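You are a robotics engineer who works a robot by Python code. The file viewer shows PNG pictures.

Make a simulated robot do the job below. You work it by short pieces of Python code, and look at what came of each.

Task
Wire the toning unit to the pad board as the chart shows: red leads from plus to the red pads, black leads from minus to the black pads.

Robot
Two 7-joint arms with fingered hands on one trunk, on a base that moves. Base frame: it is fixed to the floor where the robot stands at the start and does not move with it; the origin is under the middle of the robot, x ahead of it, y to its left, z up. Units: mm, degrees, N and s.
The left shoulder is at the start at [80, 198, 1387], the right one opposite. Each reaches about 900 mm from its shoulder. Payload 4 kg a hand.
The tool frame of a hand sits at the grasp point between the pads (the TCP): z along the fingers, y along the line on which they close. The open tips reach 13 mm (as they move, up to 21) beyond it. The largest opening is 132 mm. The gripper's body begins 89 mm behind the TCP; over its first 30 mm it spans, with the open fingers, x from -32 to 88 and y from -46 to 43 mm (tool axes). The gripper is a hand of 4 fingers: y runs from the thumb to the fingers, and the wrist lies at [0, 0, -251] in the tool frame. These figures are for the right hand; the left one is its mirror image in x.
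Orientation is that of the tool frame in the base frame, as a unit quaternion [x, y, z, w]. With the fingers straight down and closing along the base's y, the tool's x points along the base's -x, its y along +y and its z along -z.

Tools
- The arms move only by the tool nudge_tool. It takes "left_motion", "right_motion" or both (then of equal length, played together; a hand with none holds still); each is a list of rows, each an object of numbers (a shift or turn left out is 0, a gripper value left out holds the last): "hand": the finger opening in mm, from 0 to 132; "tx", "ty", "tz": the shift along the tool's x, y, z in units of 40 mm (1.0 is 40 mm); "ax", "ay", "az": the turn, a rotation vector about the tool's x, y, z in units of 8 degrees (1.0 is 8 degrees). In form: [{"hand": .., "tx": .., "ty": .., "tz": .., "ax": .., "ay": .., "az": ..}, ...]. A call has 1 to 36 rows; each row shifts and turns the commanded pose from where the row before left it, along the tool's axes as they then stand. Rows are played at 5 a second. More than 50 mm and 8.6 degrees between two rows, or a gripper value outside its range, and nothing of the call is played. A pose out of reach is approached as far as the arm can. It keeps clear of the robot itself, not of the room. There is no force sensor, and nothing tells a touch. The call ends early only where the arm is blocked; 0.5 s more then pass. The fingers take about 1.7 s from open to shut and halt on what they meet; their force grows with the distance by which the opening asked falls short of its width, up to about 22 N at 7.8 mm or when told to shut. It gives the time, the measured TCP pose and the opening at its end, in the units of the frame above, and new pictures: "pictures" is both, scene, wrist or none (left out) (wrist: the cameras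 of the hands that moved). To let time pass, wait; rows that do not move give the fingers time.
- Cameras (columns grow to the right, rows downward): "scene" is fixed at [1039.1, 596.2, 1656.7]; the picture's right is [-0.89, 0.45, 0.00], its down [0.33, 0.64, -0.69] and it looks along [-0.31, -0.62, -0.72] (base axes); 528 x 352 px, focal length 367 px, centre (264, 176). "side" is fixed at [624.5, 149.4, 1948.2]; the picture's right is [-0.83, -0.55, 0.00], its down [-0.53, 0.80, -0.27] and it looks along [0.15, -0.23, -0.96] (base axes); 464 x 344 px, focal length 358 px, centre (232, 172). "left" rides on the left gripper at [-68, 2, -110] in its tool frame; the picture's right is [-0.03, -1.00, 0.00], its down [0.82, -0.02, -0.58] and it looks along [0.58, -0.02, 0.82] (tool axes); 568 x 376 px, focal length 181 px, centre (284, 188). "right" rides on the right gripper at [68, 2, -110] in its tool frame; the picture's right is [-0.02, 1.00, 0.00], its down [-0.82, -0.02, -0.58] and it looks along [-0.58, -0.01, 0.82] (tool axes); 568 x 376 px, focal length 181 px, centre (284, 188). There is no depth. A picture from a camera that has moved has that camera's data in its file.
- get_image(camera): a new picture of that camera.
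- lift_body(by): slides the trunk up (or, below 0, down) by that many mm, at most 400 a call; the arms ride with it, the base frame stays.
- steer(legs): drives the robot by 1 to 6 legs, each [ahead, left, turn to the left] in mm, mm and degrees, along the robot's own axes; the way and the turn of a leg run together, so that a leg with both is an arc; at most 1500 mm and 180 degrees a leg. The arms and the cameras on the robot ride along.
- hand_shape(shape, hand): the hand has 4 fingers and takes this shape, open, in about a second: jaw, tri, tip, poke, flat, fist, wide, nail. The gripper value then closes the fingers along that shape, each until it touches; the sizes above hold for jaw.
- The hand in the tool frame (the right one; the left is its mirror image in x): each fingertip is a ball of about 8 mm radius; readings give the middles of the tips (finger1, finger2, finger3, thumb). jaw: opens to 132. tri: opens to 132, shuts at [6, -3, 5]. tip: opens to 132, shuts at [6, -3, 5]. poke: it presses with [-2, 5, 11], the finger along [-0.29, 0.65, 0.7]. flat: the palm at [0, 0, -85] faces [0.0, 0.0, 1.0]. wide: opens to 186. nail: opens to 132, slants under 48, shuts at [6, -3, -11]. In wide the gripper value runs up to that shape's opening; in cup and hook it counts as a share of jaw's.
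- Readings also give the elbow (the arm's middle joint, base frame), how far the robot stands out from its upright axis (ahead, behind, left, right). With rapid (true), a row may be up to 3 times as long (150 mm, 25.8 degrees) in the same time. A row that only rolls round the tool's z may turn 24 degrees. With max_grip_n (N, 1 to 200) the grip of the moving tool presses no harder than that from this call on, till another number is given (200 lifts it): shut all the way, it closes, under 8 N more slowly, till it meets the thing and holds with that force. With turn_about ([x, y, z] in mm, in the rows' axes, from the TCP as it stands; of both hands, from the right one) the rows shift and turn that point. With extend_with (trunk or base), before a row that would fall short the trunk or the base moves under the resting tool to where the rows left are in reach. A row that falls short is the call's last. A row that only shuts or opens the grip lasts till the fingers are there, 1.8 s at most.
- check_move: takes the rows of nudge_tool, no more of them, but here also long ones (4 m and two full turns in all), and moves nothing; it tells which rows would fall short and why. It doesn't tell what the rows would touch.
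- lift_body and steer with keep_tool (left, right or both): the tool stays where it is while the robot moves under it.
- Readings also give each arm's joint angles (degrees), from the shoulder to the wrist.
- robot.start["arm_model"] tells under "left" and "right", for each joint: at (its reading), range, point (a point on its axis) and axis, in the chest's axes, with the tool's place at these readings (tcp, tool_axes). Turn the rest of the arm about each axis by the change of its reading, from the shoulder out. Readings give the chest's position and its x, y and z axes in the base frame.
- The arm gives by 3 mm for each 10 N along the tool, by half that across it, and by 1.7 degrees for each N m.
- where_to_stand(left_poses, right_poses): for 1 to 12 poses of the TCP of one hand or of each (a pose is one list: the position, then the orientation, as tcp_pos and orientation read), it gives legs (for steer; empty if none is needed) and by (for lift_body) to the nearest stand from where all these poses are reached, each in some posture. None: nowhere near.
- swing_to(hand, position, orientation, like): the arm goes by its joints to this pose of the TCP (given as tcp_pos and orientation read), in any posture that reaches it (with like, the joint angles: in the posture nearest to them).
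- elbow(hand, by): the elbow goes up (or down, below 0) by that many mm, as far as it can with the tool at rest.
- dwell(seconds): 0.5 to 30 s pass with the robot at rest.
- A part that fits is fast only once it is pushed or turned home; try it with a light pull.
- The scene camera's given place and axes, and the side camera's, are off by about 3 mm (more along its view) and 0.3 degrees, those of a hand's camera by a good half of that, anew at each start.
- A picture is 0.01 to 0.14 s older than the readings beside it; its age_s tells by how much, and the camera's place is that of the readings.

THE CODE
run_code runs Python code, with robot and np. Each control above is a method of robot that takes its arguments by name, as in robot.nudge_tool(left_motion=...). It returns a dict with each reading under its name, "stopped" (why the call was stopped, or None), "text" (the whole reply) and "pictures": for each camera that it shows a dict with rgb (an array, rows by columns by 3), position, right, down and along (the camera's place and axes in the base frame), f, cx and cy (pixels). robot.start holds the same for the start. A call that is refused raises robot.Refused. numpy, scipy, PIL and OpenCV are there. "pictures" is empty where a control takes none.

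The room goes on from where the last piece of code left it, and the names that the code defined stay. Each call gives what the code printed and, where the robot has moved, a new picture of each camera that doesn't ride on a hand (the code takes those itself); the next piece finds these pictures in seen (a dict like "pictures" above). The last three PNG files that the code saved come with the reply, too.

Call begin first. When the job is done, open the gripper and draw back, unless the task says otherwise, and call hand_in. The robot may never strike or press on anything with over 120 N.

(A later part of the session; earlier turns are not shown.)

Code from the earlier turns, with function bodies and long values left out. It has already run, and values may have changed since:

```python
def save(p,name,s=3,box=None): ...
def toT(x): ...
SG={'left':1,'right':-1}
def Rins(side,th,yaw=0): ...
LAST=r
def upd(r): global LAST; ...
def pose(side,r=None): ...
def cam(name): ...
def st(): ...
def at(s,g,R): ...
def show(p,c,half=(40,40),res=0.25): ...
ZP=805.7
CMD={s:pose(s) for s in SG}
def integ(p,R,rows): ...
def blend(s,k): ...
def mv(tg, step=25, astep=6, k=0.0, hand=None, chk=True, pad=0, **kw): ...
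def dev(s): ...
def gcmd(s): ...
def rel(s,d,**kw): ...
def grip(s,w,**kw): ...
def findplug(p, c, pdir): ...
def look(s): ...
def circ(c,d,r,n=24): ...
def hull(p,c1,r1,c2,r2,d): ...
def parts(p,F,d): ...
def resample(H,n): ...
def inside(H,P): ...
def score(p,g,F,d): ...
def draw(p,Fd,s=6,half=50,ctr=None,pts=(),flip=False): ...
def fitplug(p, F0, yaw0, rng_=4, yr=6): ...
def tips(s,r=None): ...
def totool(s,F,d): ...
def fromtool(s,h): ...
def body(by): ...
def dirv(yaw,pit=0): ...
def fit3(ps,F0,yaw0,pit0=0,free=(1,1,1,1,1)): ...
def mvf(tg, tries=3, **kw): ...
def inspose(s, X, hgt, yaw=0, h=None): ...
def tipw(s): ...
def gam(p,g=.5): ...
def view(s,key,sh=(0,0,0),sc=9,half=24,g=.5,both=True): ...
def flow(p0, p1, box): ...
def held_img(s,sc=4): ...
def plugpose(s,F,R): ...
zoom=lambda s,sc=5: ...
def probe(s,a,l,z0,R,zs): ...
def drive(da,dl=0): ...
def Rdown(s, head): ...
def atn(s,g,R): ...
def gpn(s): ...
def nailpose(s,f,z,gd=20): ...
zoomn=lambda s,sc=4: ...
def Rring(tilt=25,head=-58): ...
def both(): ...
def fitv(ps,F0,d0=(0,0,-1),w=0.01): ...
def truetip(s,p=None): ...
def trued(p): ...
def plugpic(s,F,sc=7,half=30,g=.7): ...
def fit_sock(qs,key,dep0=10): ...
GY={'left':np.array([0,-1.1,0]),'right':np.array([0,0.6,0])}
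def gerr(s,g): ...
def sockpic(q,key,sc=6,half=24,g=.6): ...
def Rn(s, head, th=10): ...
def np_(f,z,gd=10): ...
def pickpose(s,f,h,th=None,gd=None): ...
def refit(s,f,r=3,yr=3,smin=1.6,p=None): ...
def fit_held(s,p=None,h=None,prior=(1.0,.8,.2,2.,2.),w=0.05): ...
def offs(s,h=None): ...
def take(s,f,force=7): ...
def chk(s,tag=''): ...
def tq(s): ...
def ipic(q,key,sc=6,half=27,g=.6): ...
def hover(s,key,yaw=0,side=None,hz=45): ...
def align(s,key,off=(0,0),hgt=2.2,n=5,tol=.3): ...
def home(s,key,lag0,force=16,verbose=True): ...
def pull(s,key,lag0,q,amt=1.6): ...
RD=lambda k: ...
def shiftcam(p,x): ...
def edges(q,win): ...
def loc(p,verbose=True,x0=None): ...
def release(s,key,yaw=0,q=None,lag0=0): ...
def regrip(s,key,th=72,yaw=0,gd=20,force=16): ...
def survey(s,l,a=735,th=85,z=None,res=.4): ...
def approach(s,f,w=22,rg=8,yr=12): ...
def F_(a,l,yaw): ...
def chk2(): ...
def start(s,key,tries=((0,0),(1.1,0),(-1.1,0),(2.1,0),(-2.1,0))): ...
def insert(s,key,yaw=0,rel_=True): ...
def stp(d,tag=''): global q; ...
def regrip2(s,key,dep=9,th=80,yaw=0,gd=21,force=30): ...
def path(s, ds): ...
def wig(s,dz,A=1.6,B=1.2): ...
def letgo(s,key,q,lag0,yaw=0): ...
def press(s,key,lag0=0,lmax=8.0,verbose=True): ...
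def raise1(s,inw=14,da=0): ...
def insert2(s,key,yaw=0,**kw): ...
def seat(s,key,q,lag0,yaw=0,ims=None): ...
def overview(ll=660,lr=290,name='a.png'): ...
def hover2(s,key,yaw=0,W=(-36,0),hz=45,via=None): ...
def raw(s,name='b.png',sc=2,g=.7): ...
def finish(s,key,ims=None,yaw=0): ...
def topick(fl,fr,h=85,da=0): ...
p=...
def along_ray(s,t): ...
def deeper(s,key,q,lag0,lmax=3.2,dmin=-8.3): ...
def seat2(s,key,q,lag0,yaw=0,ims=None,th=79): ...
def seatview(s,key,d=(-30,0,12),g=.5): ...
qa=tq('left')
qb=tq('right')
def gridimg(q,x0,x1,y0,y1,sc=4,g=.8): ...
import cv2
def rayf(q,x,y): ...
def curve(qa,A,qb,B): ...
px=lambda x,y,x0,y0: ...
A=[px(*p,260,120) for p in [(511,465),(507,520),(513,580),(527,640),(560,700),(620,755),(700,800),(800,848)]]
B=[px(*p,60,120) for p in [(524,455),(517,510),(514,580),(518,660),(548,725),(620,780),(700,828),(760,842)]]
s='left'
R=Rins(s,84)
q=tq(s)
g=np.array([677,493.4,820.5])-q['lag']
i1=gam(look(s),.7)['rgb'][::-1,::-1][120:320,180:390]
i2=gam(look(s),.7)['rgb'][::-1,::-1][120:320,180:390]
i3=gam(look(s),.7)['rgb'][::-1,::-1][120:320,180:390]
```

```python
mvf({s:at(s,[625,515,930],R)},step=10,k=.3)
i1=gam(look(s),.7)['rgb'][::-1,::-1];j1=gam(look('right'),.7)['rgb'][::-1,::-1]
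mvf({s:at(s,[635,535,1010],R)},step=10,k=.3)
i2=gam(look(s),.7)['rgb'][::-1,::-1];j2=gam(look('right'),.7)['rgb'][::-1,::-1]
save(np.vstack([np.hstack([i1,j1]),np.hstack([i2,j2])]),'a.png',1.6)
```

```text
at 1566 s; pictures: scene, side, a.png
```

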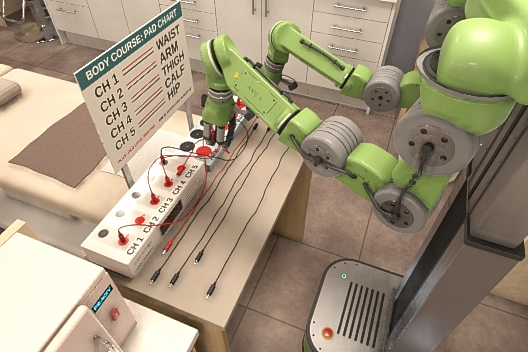

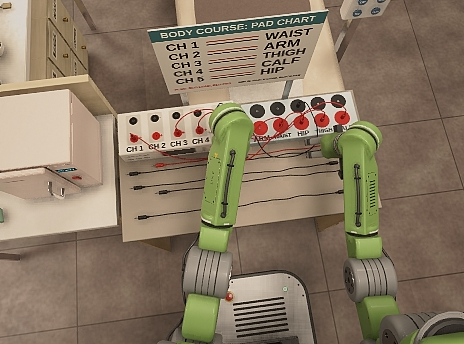

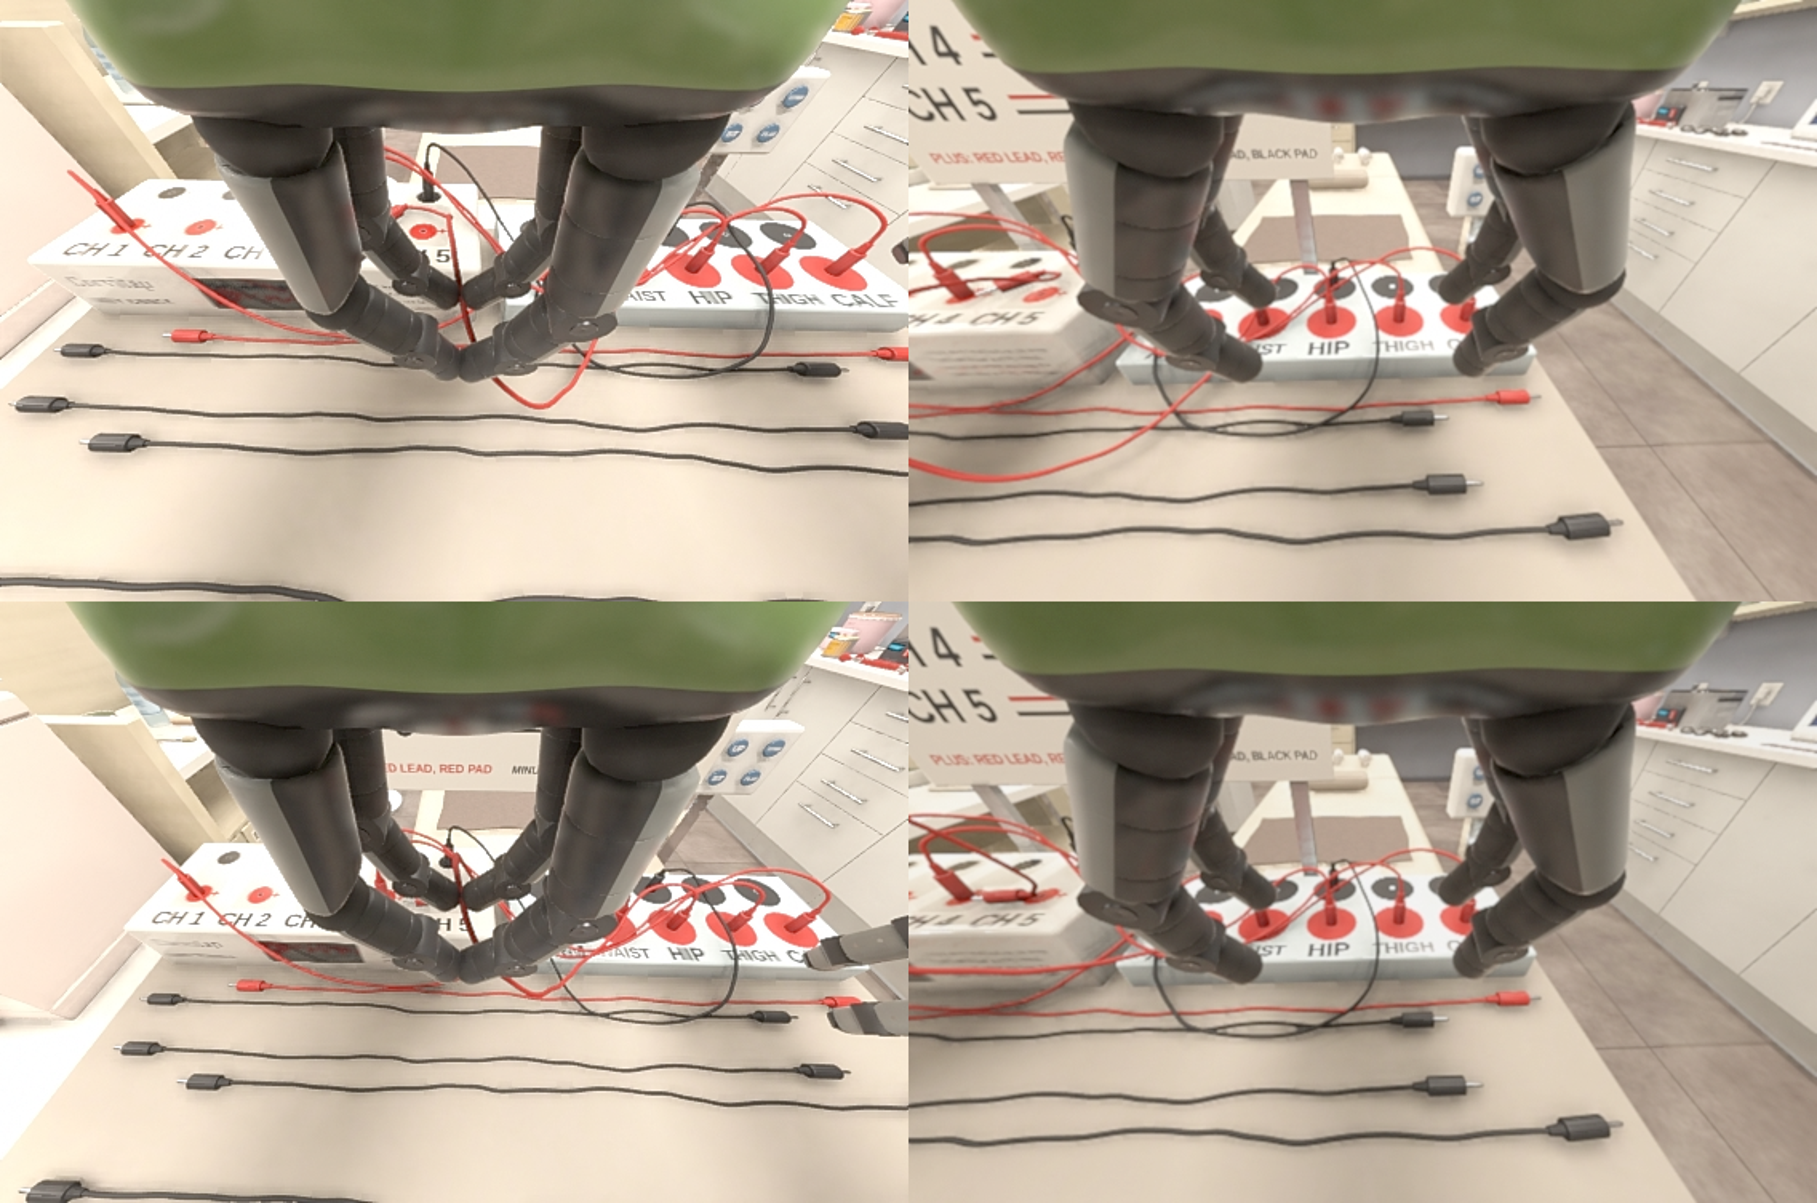

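```python
mvf({s:at(s,[635,545,1090],Rins(s,78))},step=8,k=.3)
j1=gam(look('right'),.7)['rgb'][::-1,::-1]
mvf({s:at(s,[545,570,1060],Rins(s,78)),'right':at('right',[600,300,950],Rins('right',72))},step=6,k=.3)
robot.dwell(seconds=1)
i2=gam(look(s),.7)['rgb'][::-1,::-1];j2=gam(look('right'),.7)['rgb'][::-1,::-1]
save(np.hstack([j1,i2,j2]),'a.png',1.15);p=cam('scene');save(p['rgb'][20:320,80:340],'b.png',3.5);st()
```

```text
Traceback (most recent call last):
  File "code155", line 4, in <module>
    mvf({s:at(s,[545,570,1060],Rins(s,78)),'right':at('right',[600,300,950],Rins('right',72))},step=6,k=.3)
    ~~~^^^^^^^^^^^^^^^^^^^^^^^^^^^^^^^^^^^^^^^^^^^^^^^^^^^^^^^^^^^^^^^^^^^^^^^^^^^^^^^^^^^^^^^^^^^^^^^^^^^^
  File "code31", line 6, in mvf
    try: return mv(tg,**kw)
                ~~^^^^^^^^^
  File "code14", line 20, in mv
    if 'every row' not in c: raise RuntimeError(c)
                             ^^^^^^^^^^^^^^^^^^^^^
RuntimeError: left hand would fall short: row 10, 12, 14, 17 (row 10: joint 3, 6 at its end (1 is at the shoulder); short by 7.0 mm and 0.0 degrees; the last pose is in reach with the trunk moved by 50.0 mm; with extend_with the robot looks for a place from which the rows are in reach)
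left fingertips at the last pose, as now bent (base frame): [[760.0, -15.0, 1050.0], [781.0, -43.0, 1058.0], [792.0, -34.0, 1058.0], [768.0, -8.0, 1050.0]]
right fingertips at the last pose, as now bent (base frame): [[634.0, -199.0, 938.0], [655.0, -225.0, 950.0], [584.0, -287.0, 949.0], [562.0, -261.0, 938.0]]
at 1571 s; pictures: scene, side
```

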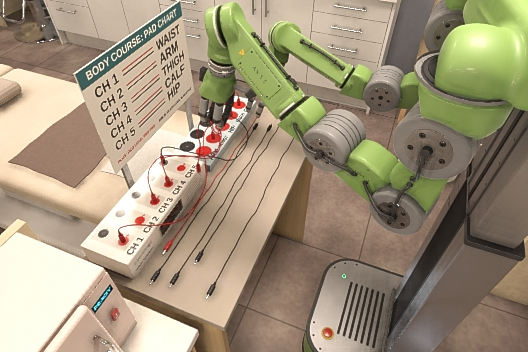

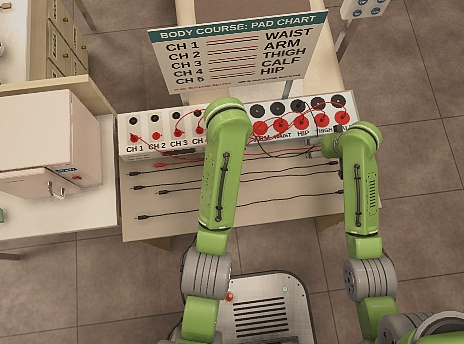

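```python
def bodyk(by,keep='both'):
    r=upd(robot.lift_body(by=by,keep_tool=keep))
    for s in SG: CMD[s]=pose(s)
    print(r['stopped'],toT(r['chest position']))
bodyk(120);st()
mvf({s:at(s,[545,570,1060],Rins(s,78)),'right':at('right',[600,300,950],Rins('right',72))},step=6,k=.3)
upd(robot.dwell(seconds=1))
i2=gam(look(s),.7)['rgb'][::-1,::-1];j2=gam(look('right'),.7)['rgb'][::-1,::-1]
save(np.hstack([j1,i2,j2]),'a.png',1.15);p=cam('scene');save(p['rgb'][20:320,80:340],'b.png',3.5);st()
```

```text
None [  60.33  473.32 1314.4 ]
left [ 615.16  544.87 1088.9 ] z [0.21, 0.0, -0.98] w 0.0 q [-16.3, 1.1, 92.4, 31.1, 56.8, -148.6, -14.6] elb [ 298.63  622.47 1193.4 ]
right [618.97 250.19 948.7 ] z [0.31, 0.0, -0.95] w 79.4 q [3.3, -22.1, 87.6, 44.0, 37.6, -111.7, -57.1] elb [ 240.36  269.65 1121.2 ]
chest [  60.33  473.32 1314.4 ] t 1576.1
Traceback (most recent call last):
  File "code156", line 7, in <module>
    mvf({s:at(s,[545,570,1060],Rins(s,78)),'right':at('right',[600,300,950],Rins('right',72))},step=6,k=.3)
    ~~~^^^^^^^^^^^^^^^^^^^^^^^^^^^^^^^^^^^^^^^^^^^^^^^^^^^^^^^^^^^^^^^^^^^^^^^^^^^^^^^^^^^^^^^^^^^^^^^^^^^^
  File "code31", line 6, in mvf
    try: return mv(tg,**kw)
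                ~~^^^^^^^^^
  File "code14", line 20, in mv
    if 'every row' not in c: raise RuntimeError(c)
                             ^^^^^^^^^^^^^^^^^^^^^
RuntimeError: left hand would fall short: row 16 (row 16: joint 3, 6 at its end (1 is at the shoulder); short by 6.0 mm and 0.0 degrees; the last pose is in reach with the trunk moved by 50.0 mm; with extend_with the robot looks for a place from which the rows are in reach)
left fingertips at the last pose, as now bent (base frame): [[761.0, -15.0, 1051.0], [783.0, -43.0, 1059.0], [793.0, -34.0, 1059.0], [769.0, -8.0, 1051.0]]
right fingertips at the last pose, as now bent (base frame): [[634.0, -199.0, 938.0], [656.0, -226.0, 950.0], [585.0, -287.0, 950.0], [563.0, -262.0, 939.0]]
at 1576 s; pictures: scene, side
```

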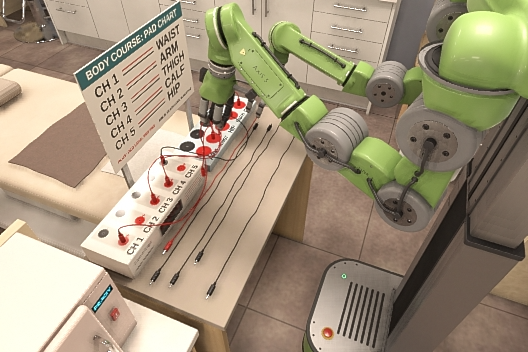

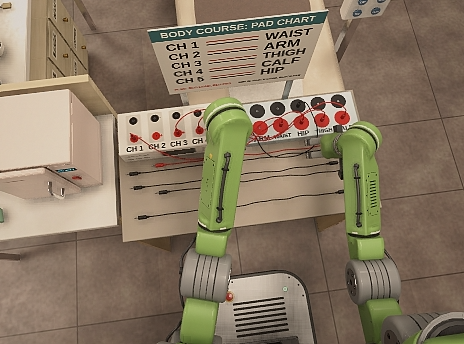

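```python
print(LAST['text'][:500])
j2=gam(look('right'),.7)['rgb'][::-1,::-1];i2=gam(look(s),.7)['rgb'][::-1,::-1]
save(np.hstack([i2,j2]),'a.png',1.6)
```

```text
t: 1576.1
left_tcp_pos: [814.8, -106.8, 1088.9]
left_orientation: [0.905, -0.413, 0.095, 0.043]
left_width: 0.0
left_shape: jaw
left_fingertips: [[-17.8, 6.3, 7.3], [17.6, 8.9, 7.2], [17.3, -5.3, 7.1], [-17.7, -3.8, 6.4]]
left_joint angles: [-16.3, 1.1, 92.4, 31.1, 56.8, -148.6, -14.6]
left_elbow: [665.7, 183.0, 1193.4]
right_tcp_pos: [594.9, -303.0, 948.7]
right_orientation: [0.409, 0.899, -0.063, 0.141]
right_width: 79.4
right_shape: jaw
right_fingertips: [[18.4, 47.8, 6.2], [-17.6, 47.1, 5.0]
at 1579 s; pictures: a.png
```

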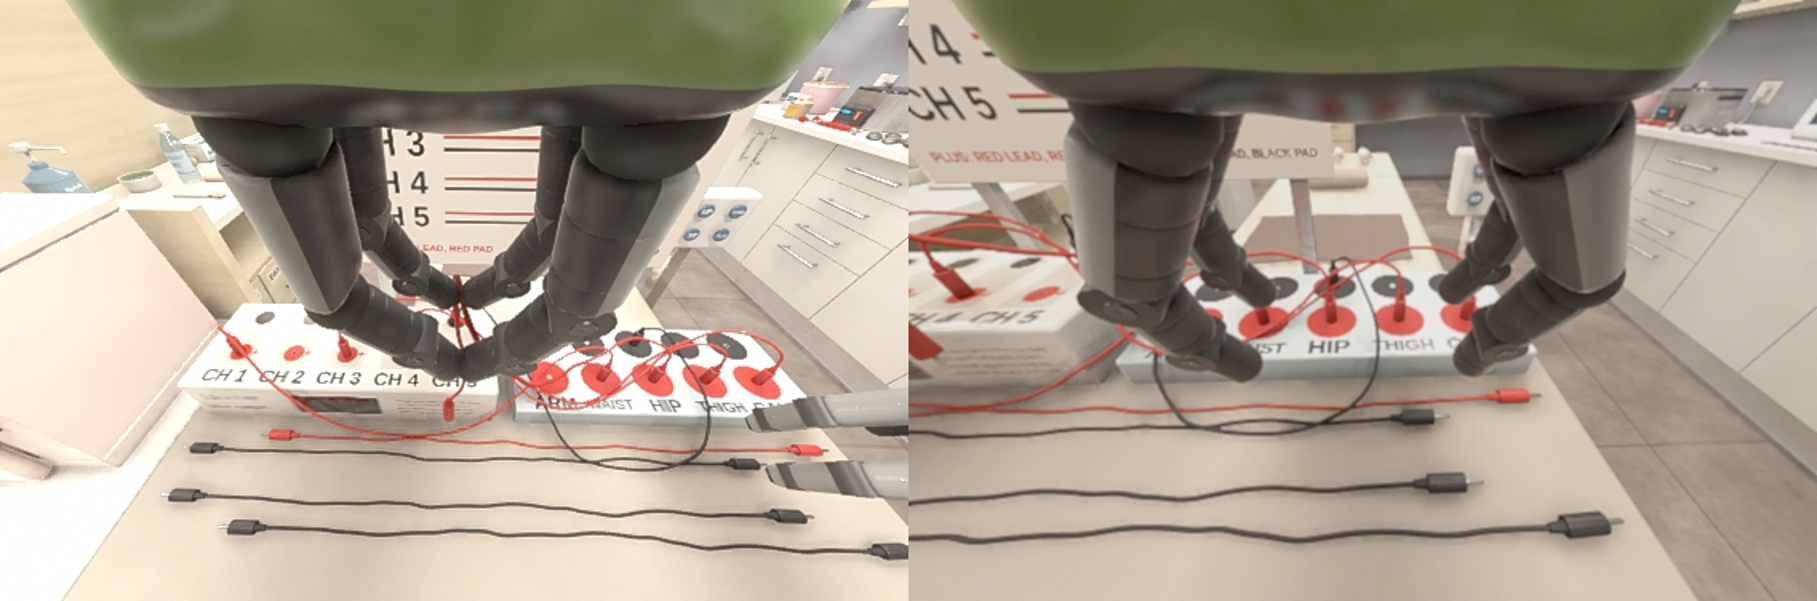

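```python
print(LAST['text'][500:])
rel(s,[-15,0,-50],step=8)
body(60);st()
```

```text
, [-17.7, -47.4, 6.7], [18.2, -46.9, 5.9]]
right_joint angles: [3.3, -22.1, 87.6, 44.0, 37.6, -111.7, -57.1]
right_elbow: [361.2, -4.5, 1121.2]
right hand out of reach, approached as far as the arm can: row 1
trunk travel left (down, up): [-724.0, 116.0]
robot x, y, heading: [390.3, 266.7, -49.3]
stands out: [594.0, 275.0, 281.0, 294.0]
chest position: [396.8, 265.0, 1314.4]
chest axes: [[0.6525, -0.7578, -0.0023], [0.7578, 0.6525, 0.0004], [0.0012, -0.002, 1.0]]
left [ 601.17  545.24 1100.1 ] z [0.21, 0.0, -0.98] w 0.0 q [-16.9, -7.2, 88.8, 41.1, 53.4, -144.3, -17.3] elb [ 276.8   628.46 1211.8 ]
right [ 618.18  249.29 1008.1 ] z [0.31, 0.0, -0.95] w 79.4 q [3.4, -22.5, 90.0, 42.1, 37.6, -111.9, -57.0] elb [ 239.66  269.6  1183.1 ]
chest [  59.91  472.23 1366.1 ] t 1584.0
at 1584 s; pictures: scene, side
```

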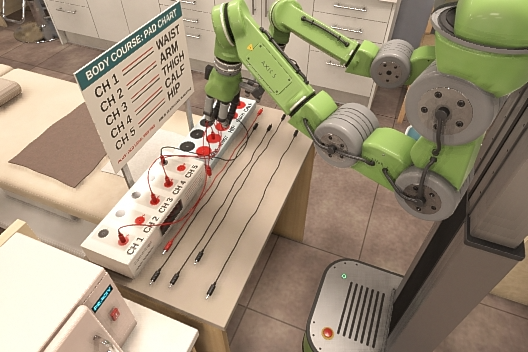

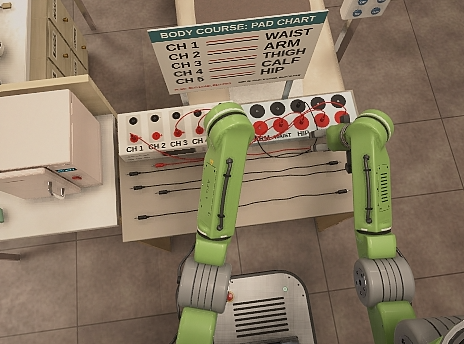

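```python
mvf({s:at(s,[545,580,1040],Rins(s,78,35)),'right':at('right',[600,230,980],Rins('right',72))},step=6,astep=3,k=.3)
upd(robot.dwell(seconds=1.5))
i2=gam(look(s),.7)['rgb'][::-1,::-1];j2=gam(look('right'),.7)['rgb'][::-1,::-1]
save(np.hstack([i2,j2]),'a.png',1.6);p=cam('scene');save(p['rgb'][20:320,80:340],'b.png',3.5);st()
```

```text
left [ 529.28  567.71 1039.8 ] z [0.17, 0.12, -0.98] w 0.0 q [-20.6, -29.2, 96.2, 52.4, 48.3, -146.7, 20.2] elb [ 219.72  641.9  1168.8 ]
right [582.56 230.56 981.6 ] z [0.31, 0.0, -0.95] w 79.4 q [6.6, -32.3, 90.5, 52.4, 39.6, -113.6, -59.1] elb [ 209.11  266.47 1150.  ]
chest [  59.74  473.57 1345.6 ] t 1592.0
at 1593 s; pictures: scene, side, a.png, b.png
```

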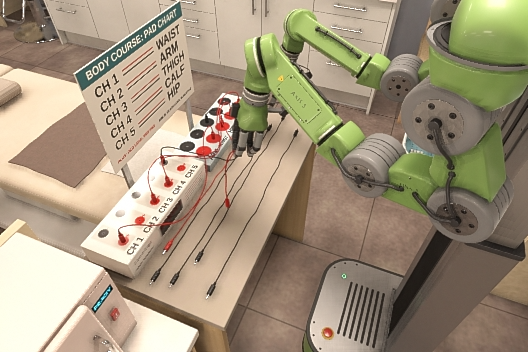

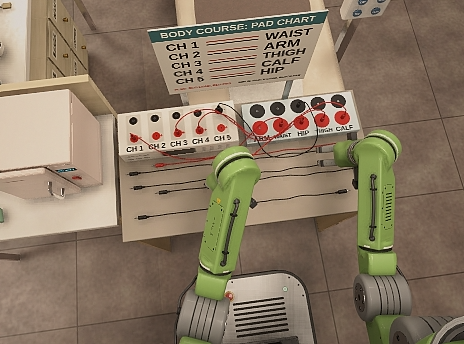

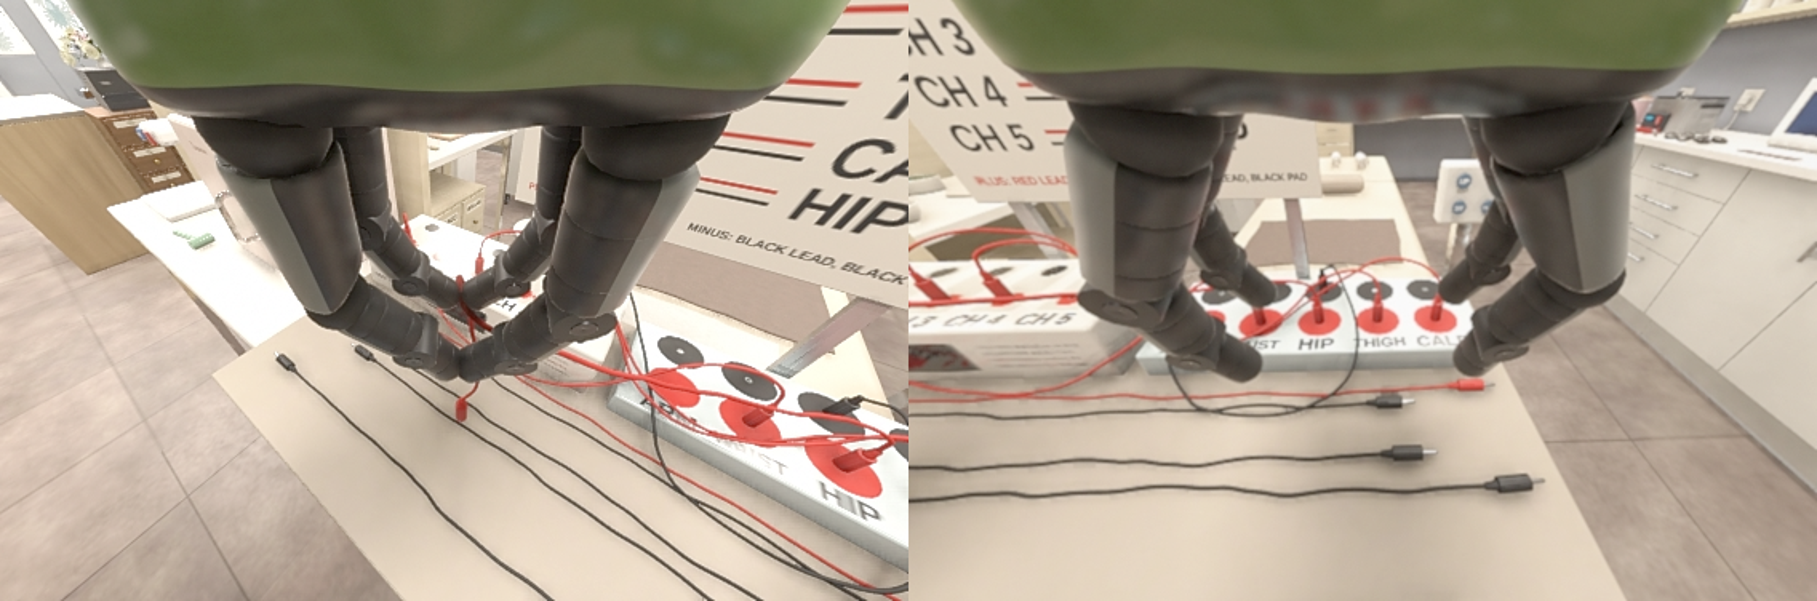

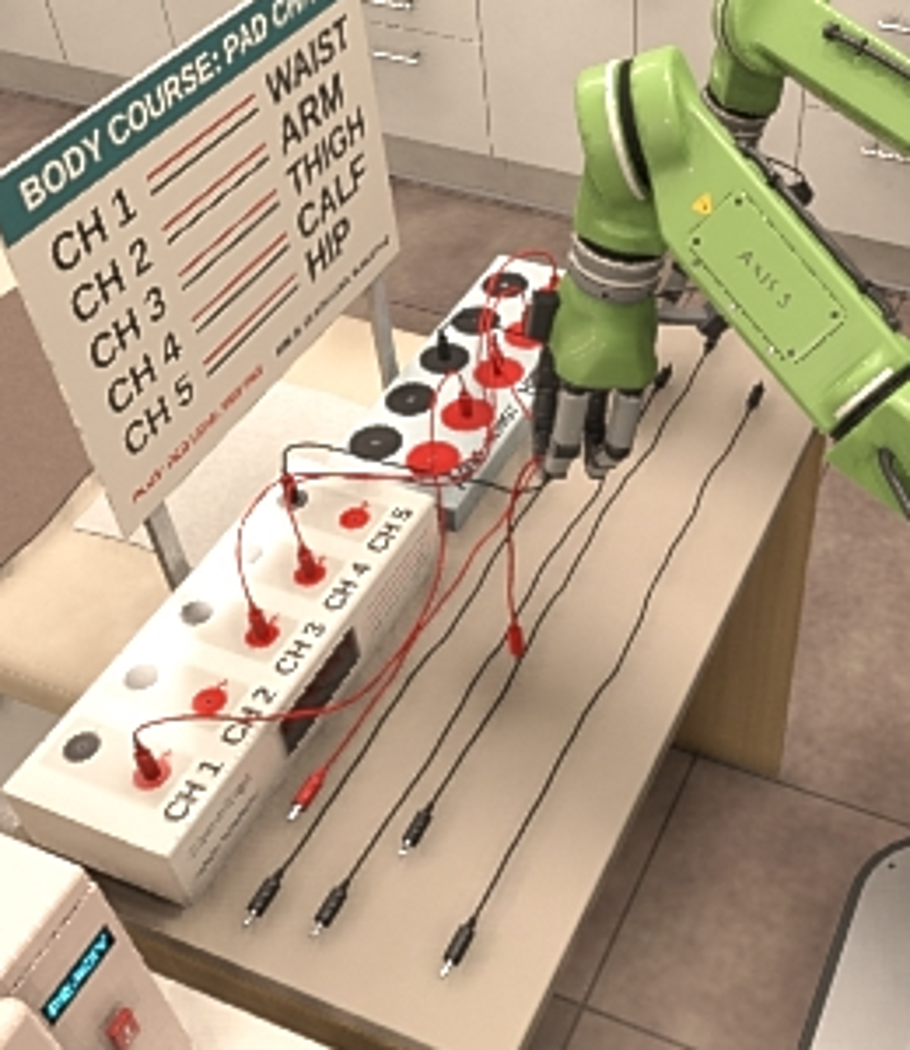

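```python
def rayp(p,u,v):
    d=p['along']+p['right']*(u-p['cx'])/p['f']+p['down']*(v-p['cy'])/p['f'];return p['position'],d/np.linalg.norm(d)
def tri(*rays):
    A=np.zeros((3,3));b=np.zeros(3)
    for o,d in rays: M=np.eye(3)-np.outer(d,d);A+=M;b+=M@o
    X=np.linalg.solve(A,b);return X,[round(float(np.linalg.norm(np.cross(X-o,d))),1) for o,d in rays]
ql=look('left');X,e=tri(rayf(ql,287.6,254.5),rayp(p,226.7,202.4));print(X,e,gcmd(s))
mvf({'right':at('right',[650,200,960],Rins('right',72,30))},step=16,k=.3)
```

```text
[578.5  595.76 850.53] [2.2, 2.2] [ 544.85  579.54 1039.58]
at 1597 s; pictures: scene, side
```

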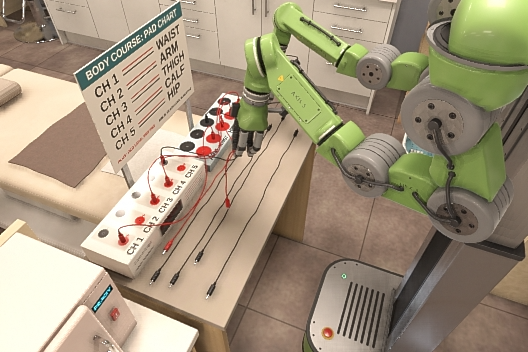

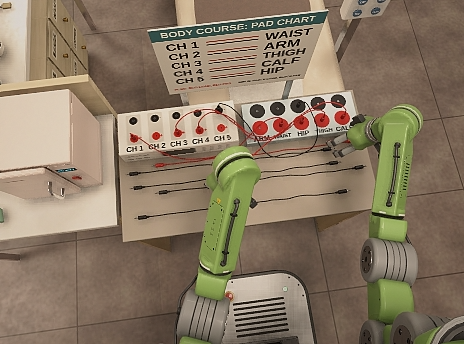

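```python
R=Rins(s,82,70);ims=[]
def sc_crop(): return cam('scene')['rgb'][100:300,130:310]
mvf({s:at(s,[532,590,1030],R)},step=6,astep=3,k=.3);upd(robot.dwell(seconds=1));ims.append(sc_crop())
mv({s:at(s,[532,575,1008],R)},step=5);ims.append(sc_crop())
mv({s:at(s,[533,525,975],R)},step=6);ims.append(sc_crop())
mvf({s:at(s,[535,480,915],R)},step=6);ims.append(sc_crop())
save(np.hstack(ims),'a.png',2.6);raw(s);st()
```

```text
left [528.68 461.84 919.  ] z [0.05, 0.13, -0.99] w 0.0 q [-32.4, -8.0, 68.8, 41.8, 39.5, -131.0, 58.4] elb [ 254.97  592.98 1137.4 ]
right [636.21 191.08 959.8 ] z [0.27, 0.15, -0.95] w 79.4 q [15.5, -9.2, 76.9, 36.7, 49.0, -111.6, -97.7] elb [ 271.91  237.19 1155.6 ]
chest [  59.46  472.48 1354.  ] t 1611.1
at 1612 s; pictures: scene, side, a.png, b.png
```

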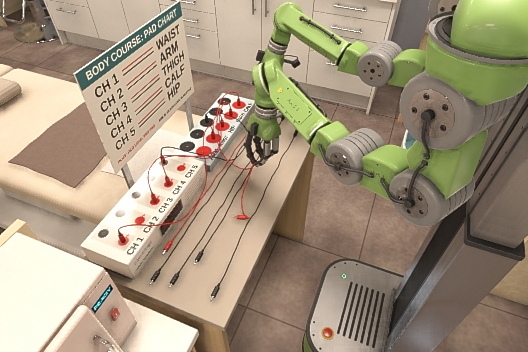

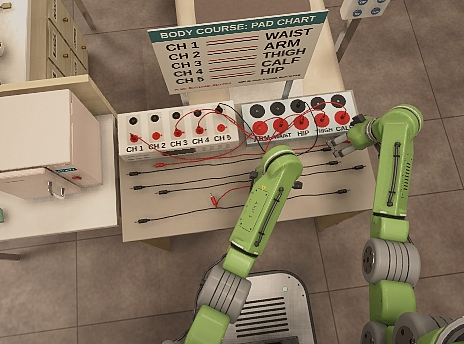

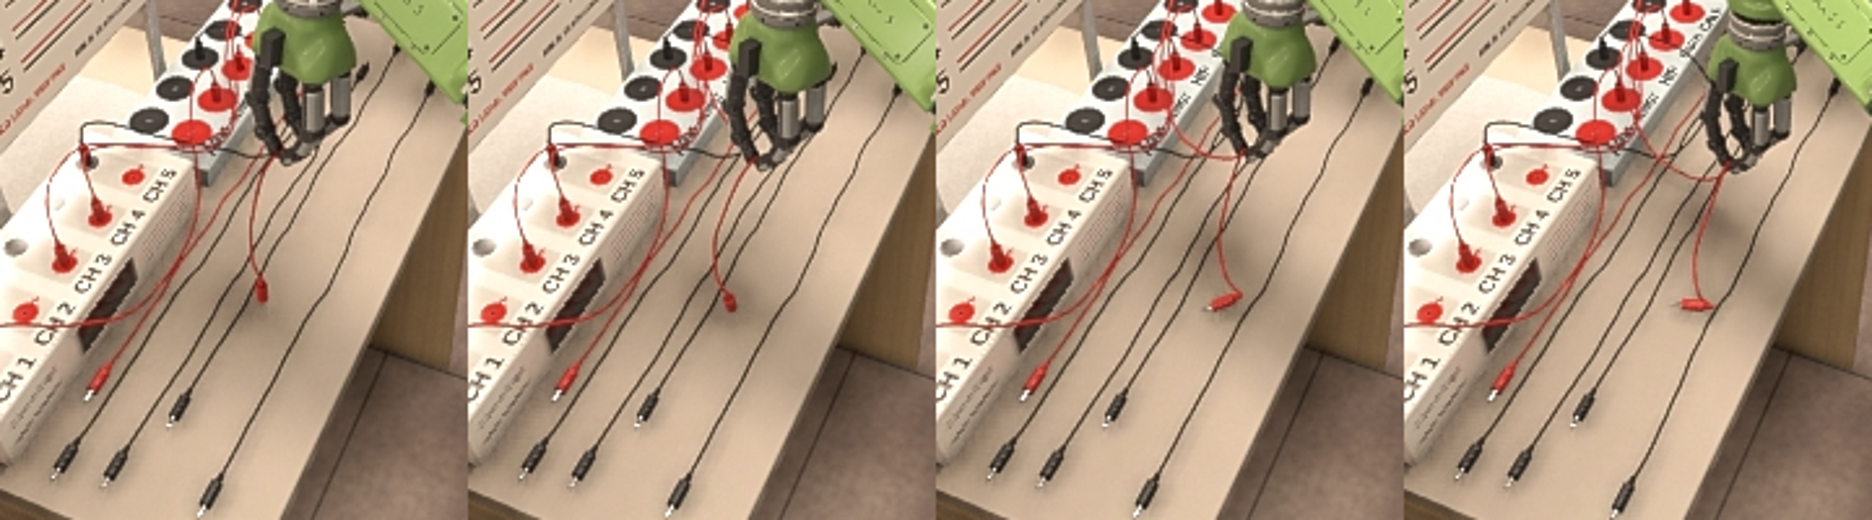

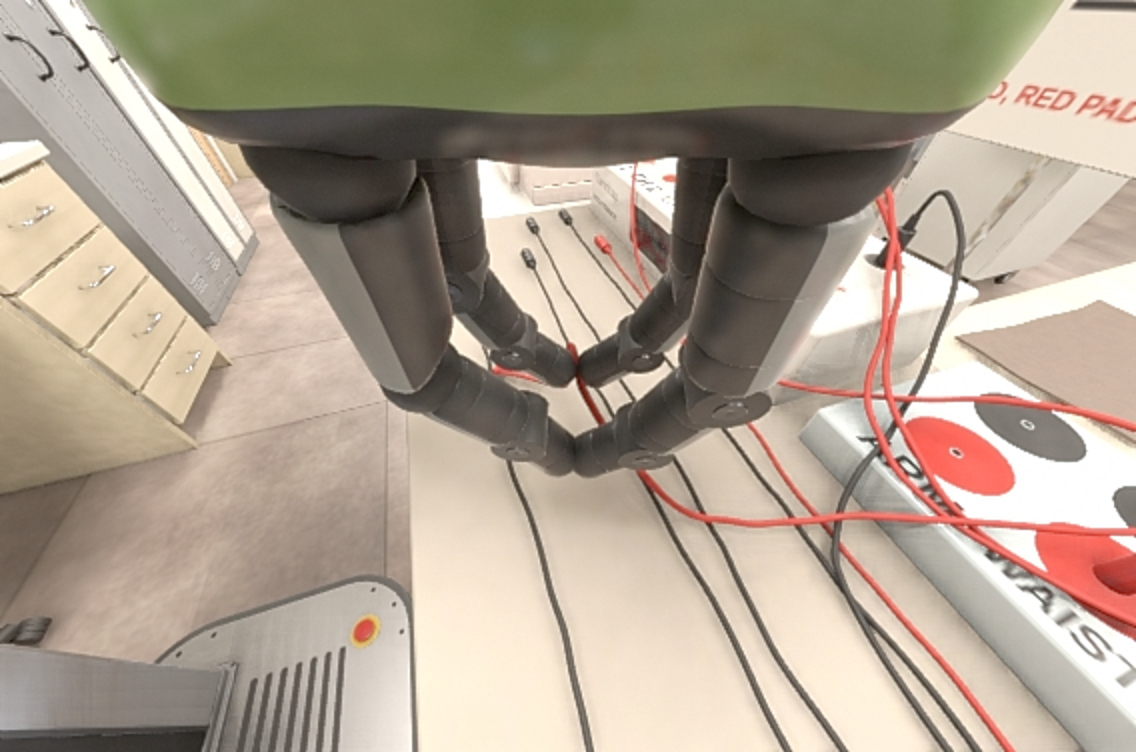

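```python
ims=[]
mvf({s:at(s,[548,425,895],R)},step=6);ims.append(sc_crop())
mvf({s:at(s,[552,385,845],R)},step=6);ims.append(sc_crop())
save(np.hstack(ims),'a.png',3);raw(s);st()
```

```text
left [545.4  364.63 848.8 ] z [0.05, 0.13, -0.99] w 0.0 q [-40.3, 18.1, 42.0, 26.3, 27.0, -108.3, 55.4] elb [ 301.94  531.47 1152.2 ]
right [636.3  190.87 959.7 ] z [0.27, 0.15, -0.95] w 79.4 q [15.5, -9.6, 76.7, 35.5, 47.7, -109.0, -99.4] elb [ 272.52  237.59 1168.  ]
chest [  60.23  472.61 1366.3 ] t 1619.3
at 1620 s; pictures: scene, side, a.png, b.png
```

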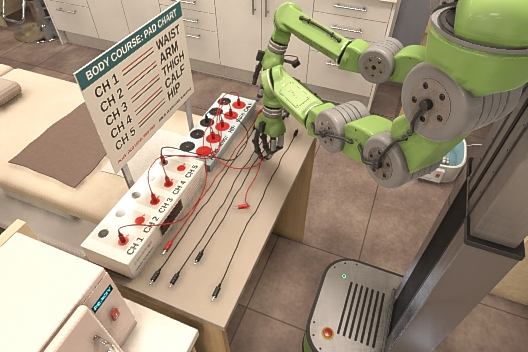

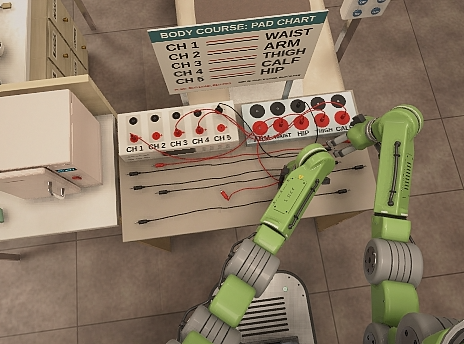

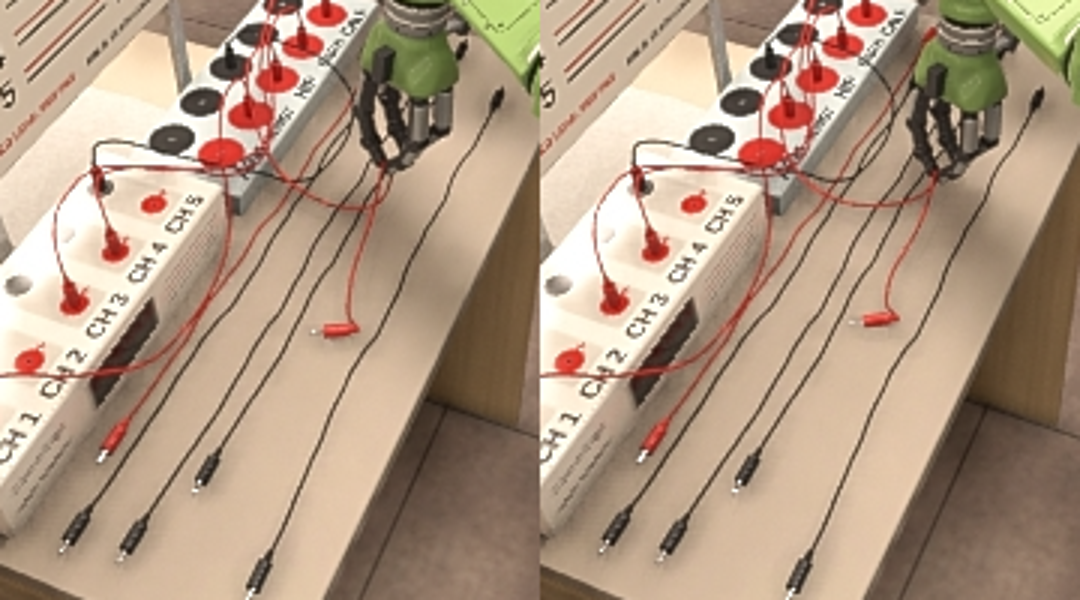

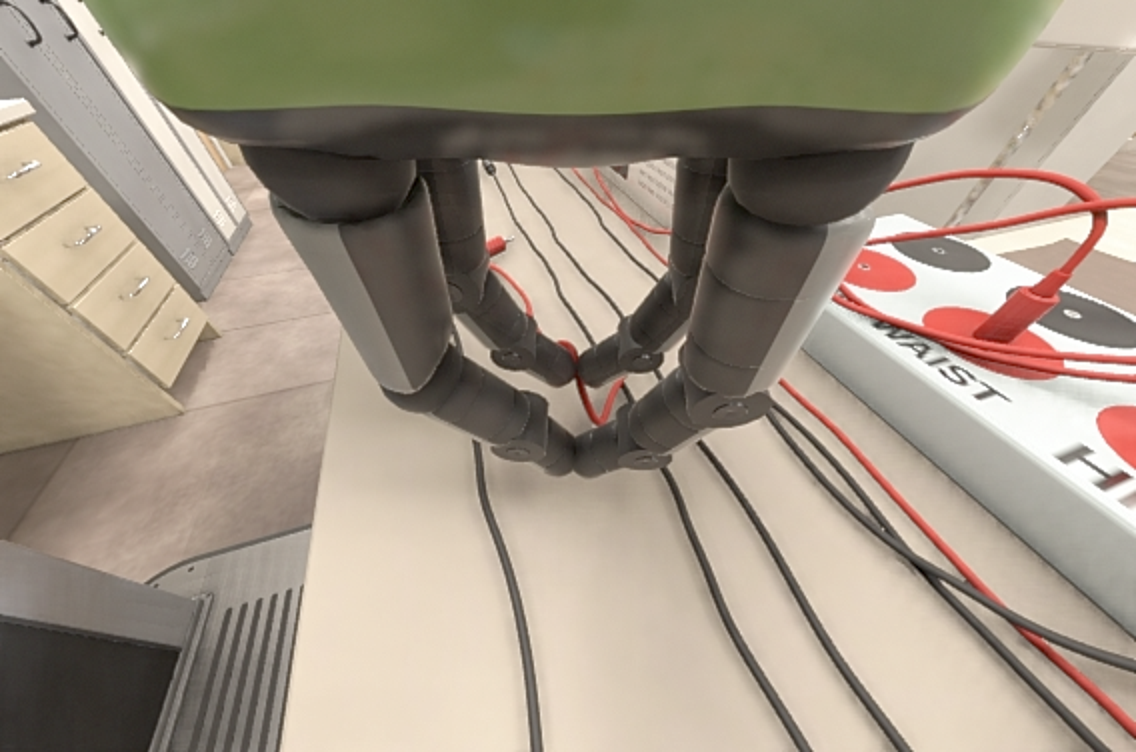

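```python
mv({s:at(s,[552,392,825],R)},step=6)
grip(s,30);rel(s,[0,0,70],step=10)
mvf({s:at(s,[560,540,930],Rins(s,85,0))},step=16,astep=5,k=.3,hand=90)
p=look(s);save(show(p,(560,540,805.7),(90,120),.25),'a.png',1);st()
```

```text
left [540.12 538.42 935.5 ] z [0.09, -0.01, -1.0] w 88.9 q [-18.6, -17.9, 67.8, 59.0, 46.2, -130.8, -24.0] elb [ 234.93  638.36 1122.4 ]
right [636.18 191.5  960.  ] z [0.27, 0.15, -0.95] w 79.4 q [15.5, -9.5, 77.2, 35.3, 48.0, -109.7, -99.0] elb [ 273.4   239.21 1165.2 ]
chest [  59.22  473.89 1363.2 ] t 1630.2
at 1630 s; pictures: scene, side, a.png
```

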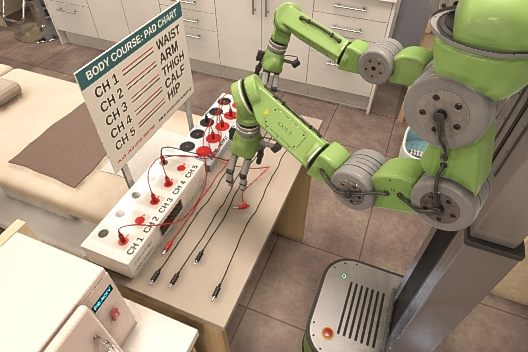

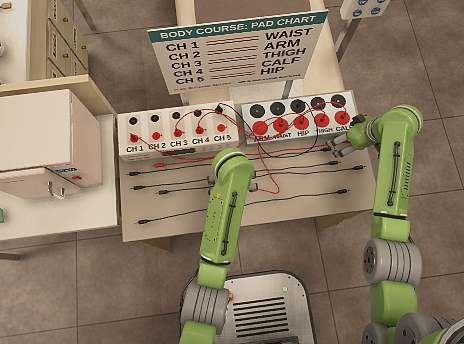

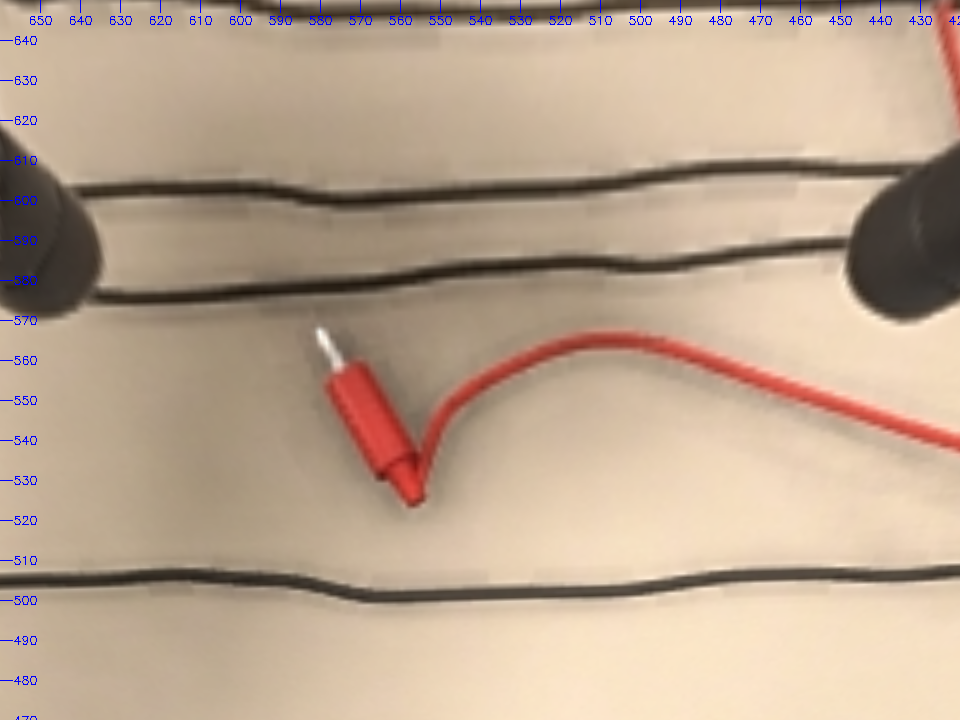

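```python
f=fitplug(p,np.array([557,573.5,ZP]),30,4,6);print(f)
g=f[0]-f[1]*7;R=Rins(s,98,f[2]);grip(s,42)
mvf({s:at(s,np.r_[g[:2],860]-R@GY[s],R)},step=14,astep=4,k=.4)
mv({s:at(s,np.r_[g[:2],826]-R@GY[s],R)},step=10,k=.4)
f,p=refit(s,f,4,4);g=f[0]-f[1]*7
mv({s:at(s,np.r_[g[:2],811.3]-R@GY[s],R)},step=4)
c=lambda:gam(look(s),.7)['rgb'][::-1,::-1][130:290,200:370]
ims=[c()];print(dev(s))
grip(s,4,max_grip_n=4);ims.append(c());print(LAST[s+'_fingertips'])
save(np.hstack(ims),'a.png',4)
```

```text
(array([555.26, 573.52, 805.7 ]), array([0.86, 0.51, 0.  ]), np.float64(30.65083602277081), np.float64(3.139065217358167))
  fit [554.9  572.45] 30.4 score 3.7 dev [ 0.48 -0.23  0.69]
[-1.07  0.21 -0.06 -0.    0.16  0.  ]
[[-18.5, 7.9, 2.4], [17.8, 11.4, 4.7], [18.4, -13.3, 5.5], [-18.3, -9.2, 2.9]]
at 1638 s; pictures: scene, side, a.png
```

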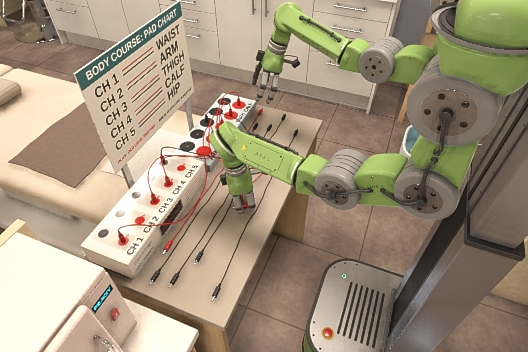

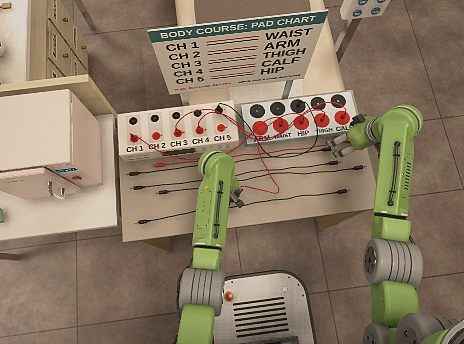

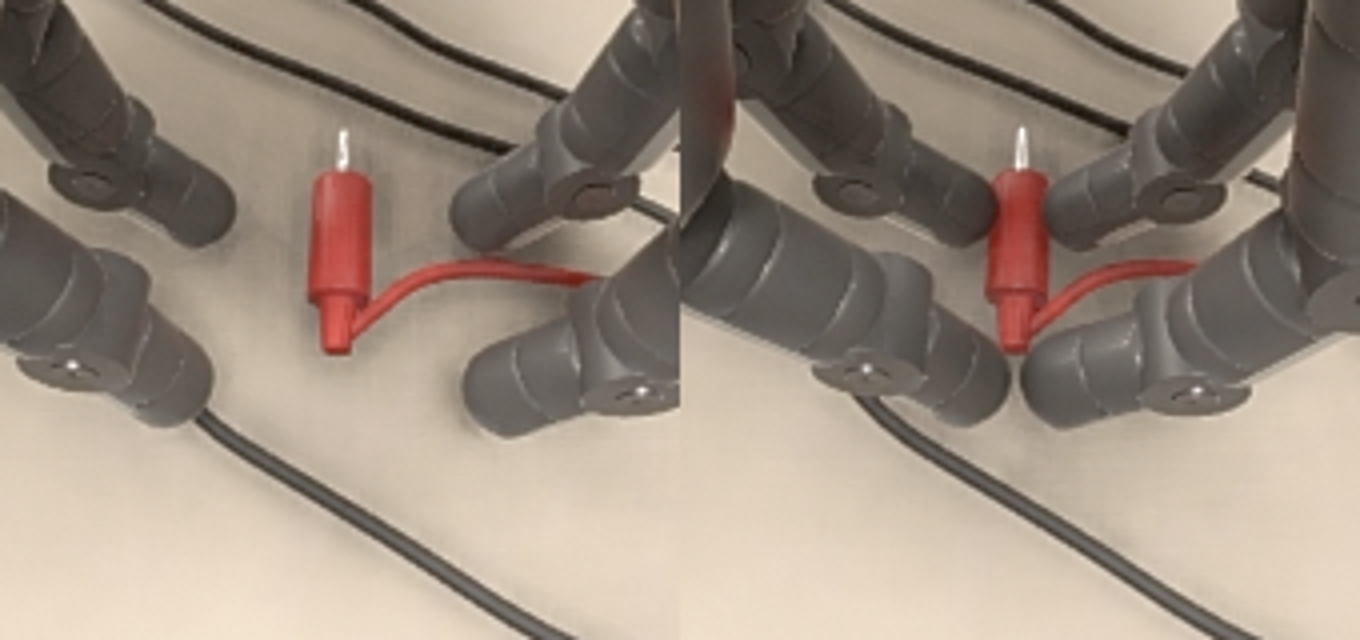

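```python
ims=[]
R=Rins(s,98,65);mv({s:at(s,np.array([545,600,811.0])-R@GY[s],R)},step=5,astep=4);ims.append(c())
R=Rins(s,98,88);mv({s:at(s,np.array([543,680,811.0])-R@GY[s],R)},step=6,astep=4);ims.append(c())
grip(s,26);ims.append(c());rel(s,[0,0,60],step=10)
p=look(s);save(np.hstack(ims),'a.png',3);save(show(p,(550,640,805.7),(70,100),.25),'b.png',1);st()
```

```text
left [542.53 663.13 878.3 ] z [0.0, -0.14, -0.99] w 25.2 q [4.2, -20.3, 72.0, 44.5, 48.3, -118.9, 35.3] elb [ 232.98  675.29 1129.8 ]
right [636.32 191.65 959.9 ] z [0.27, 0.15, -0.95] w 79.4 q [15.5, -9.6, 77.4, 34.8, 47.7, -109.1, -99.4] elb [ 271.54  237.38 1169.7 ]
chest [  59.53  473.62 1365.4 ] t 1646.3
at 1646 s; pictures: scene, side, a.png, b.png
```

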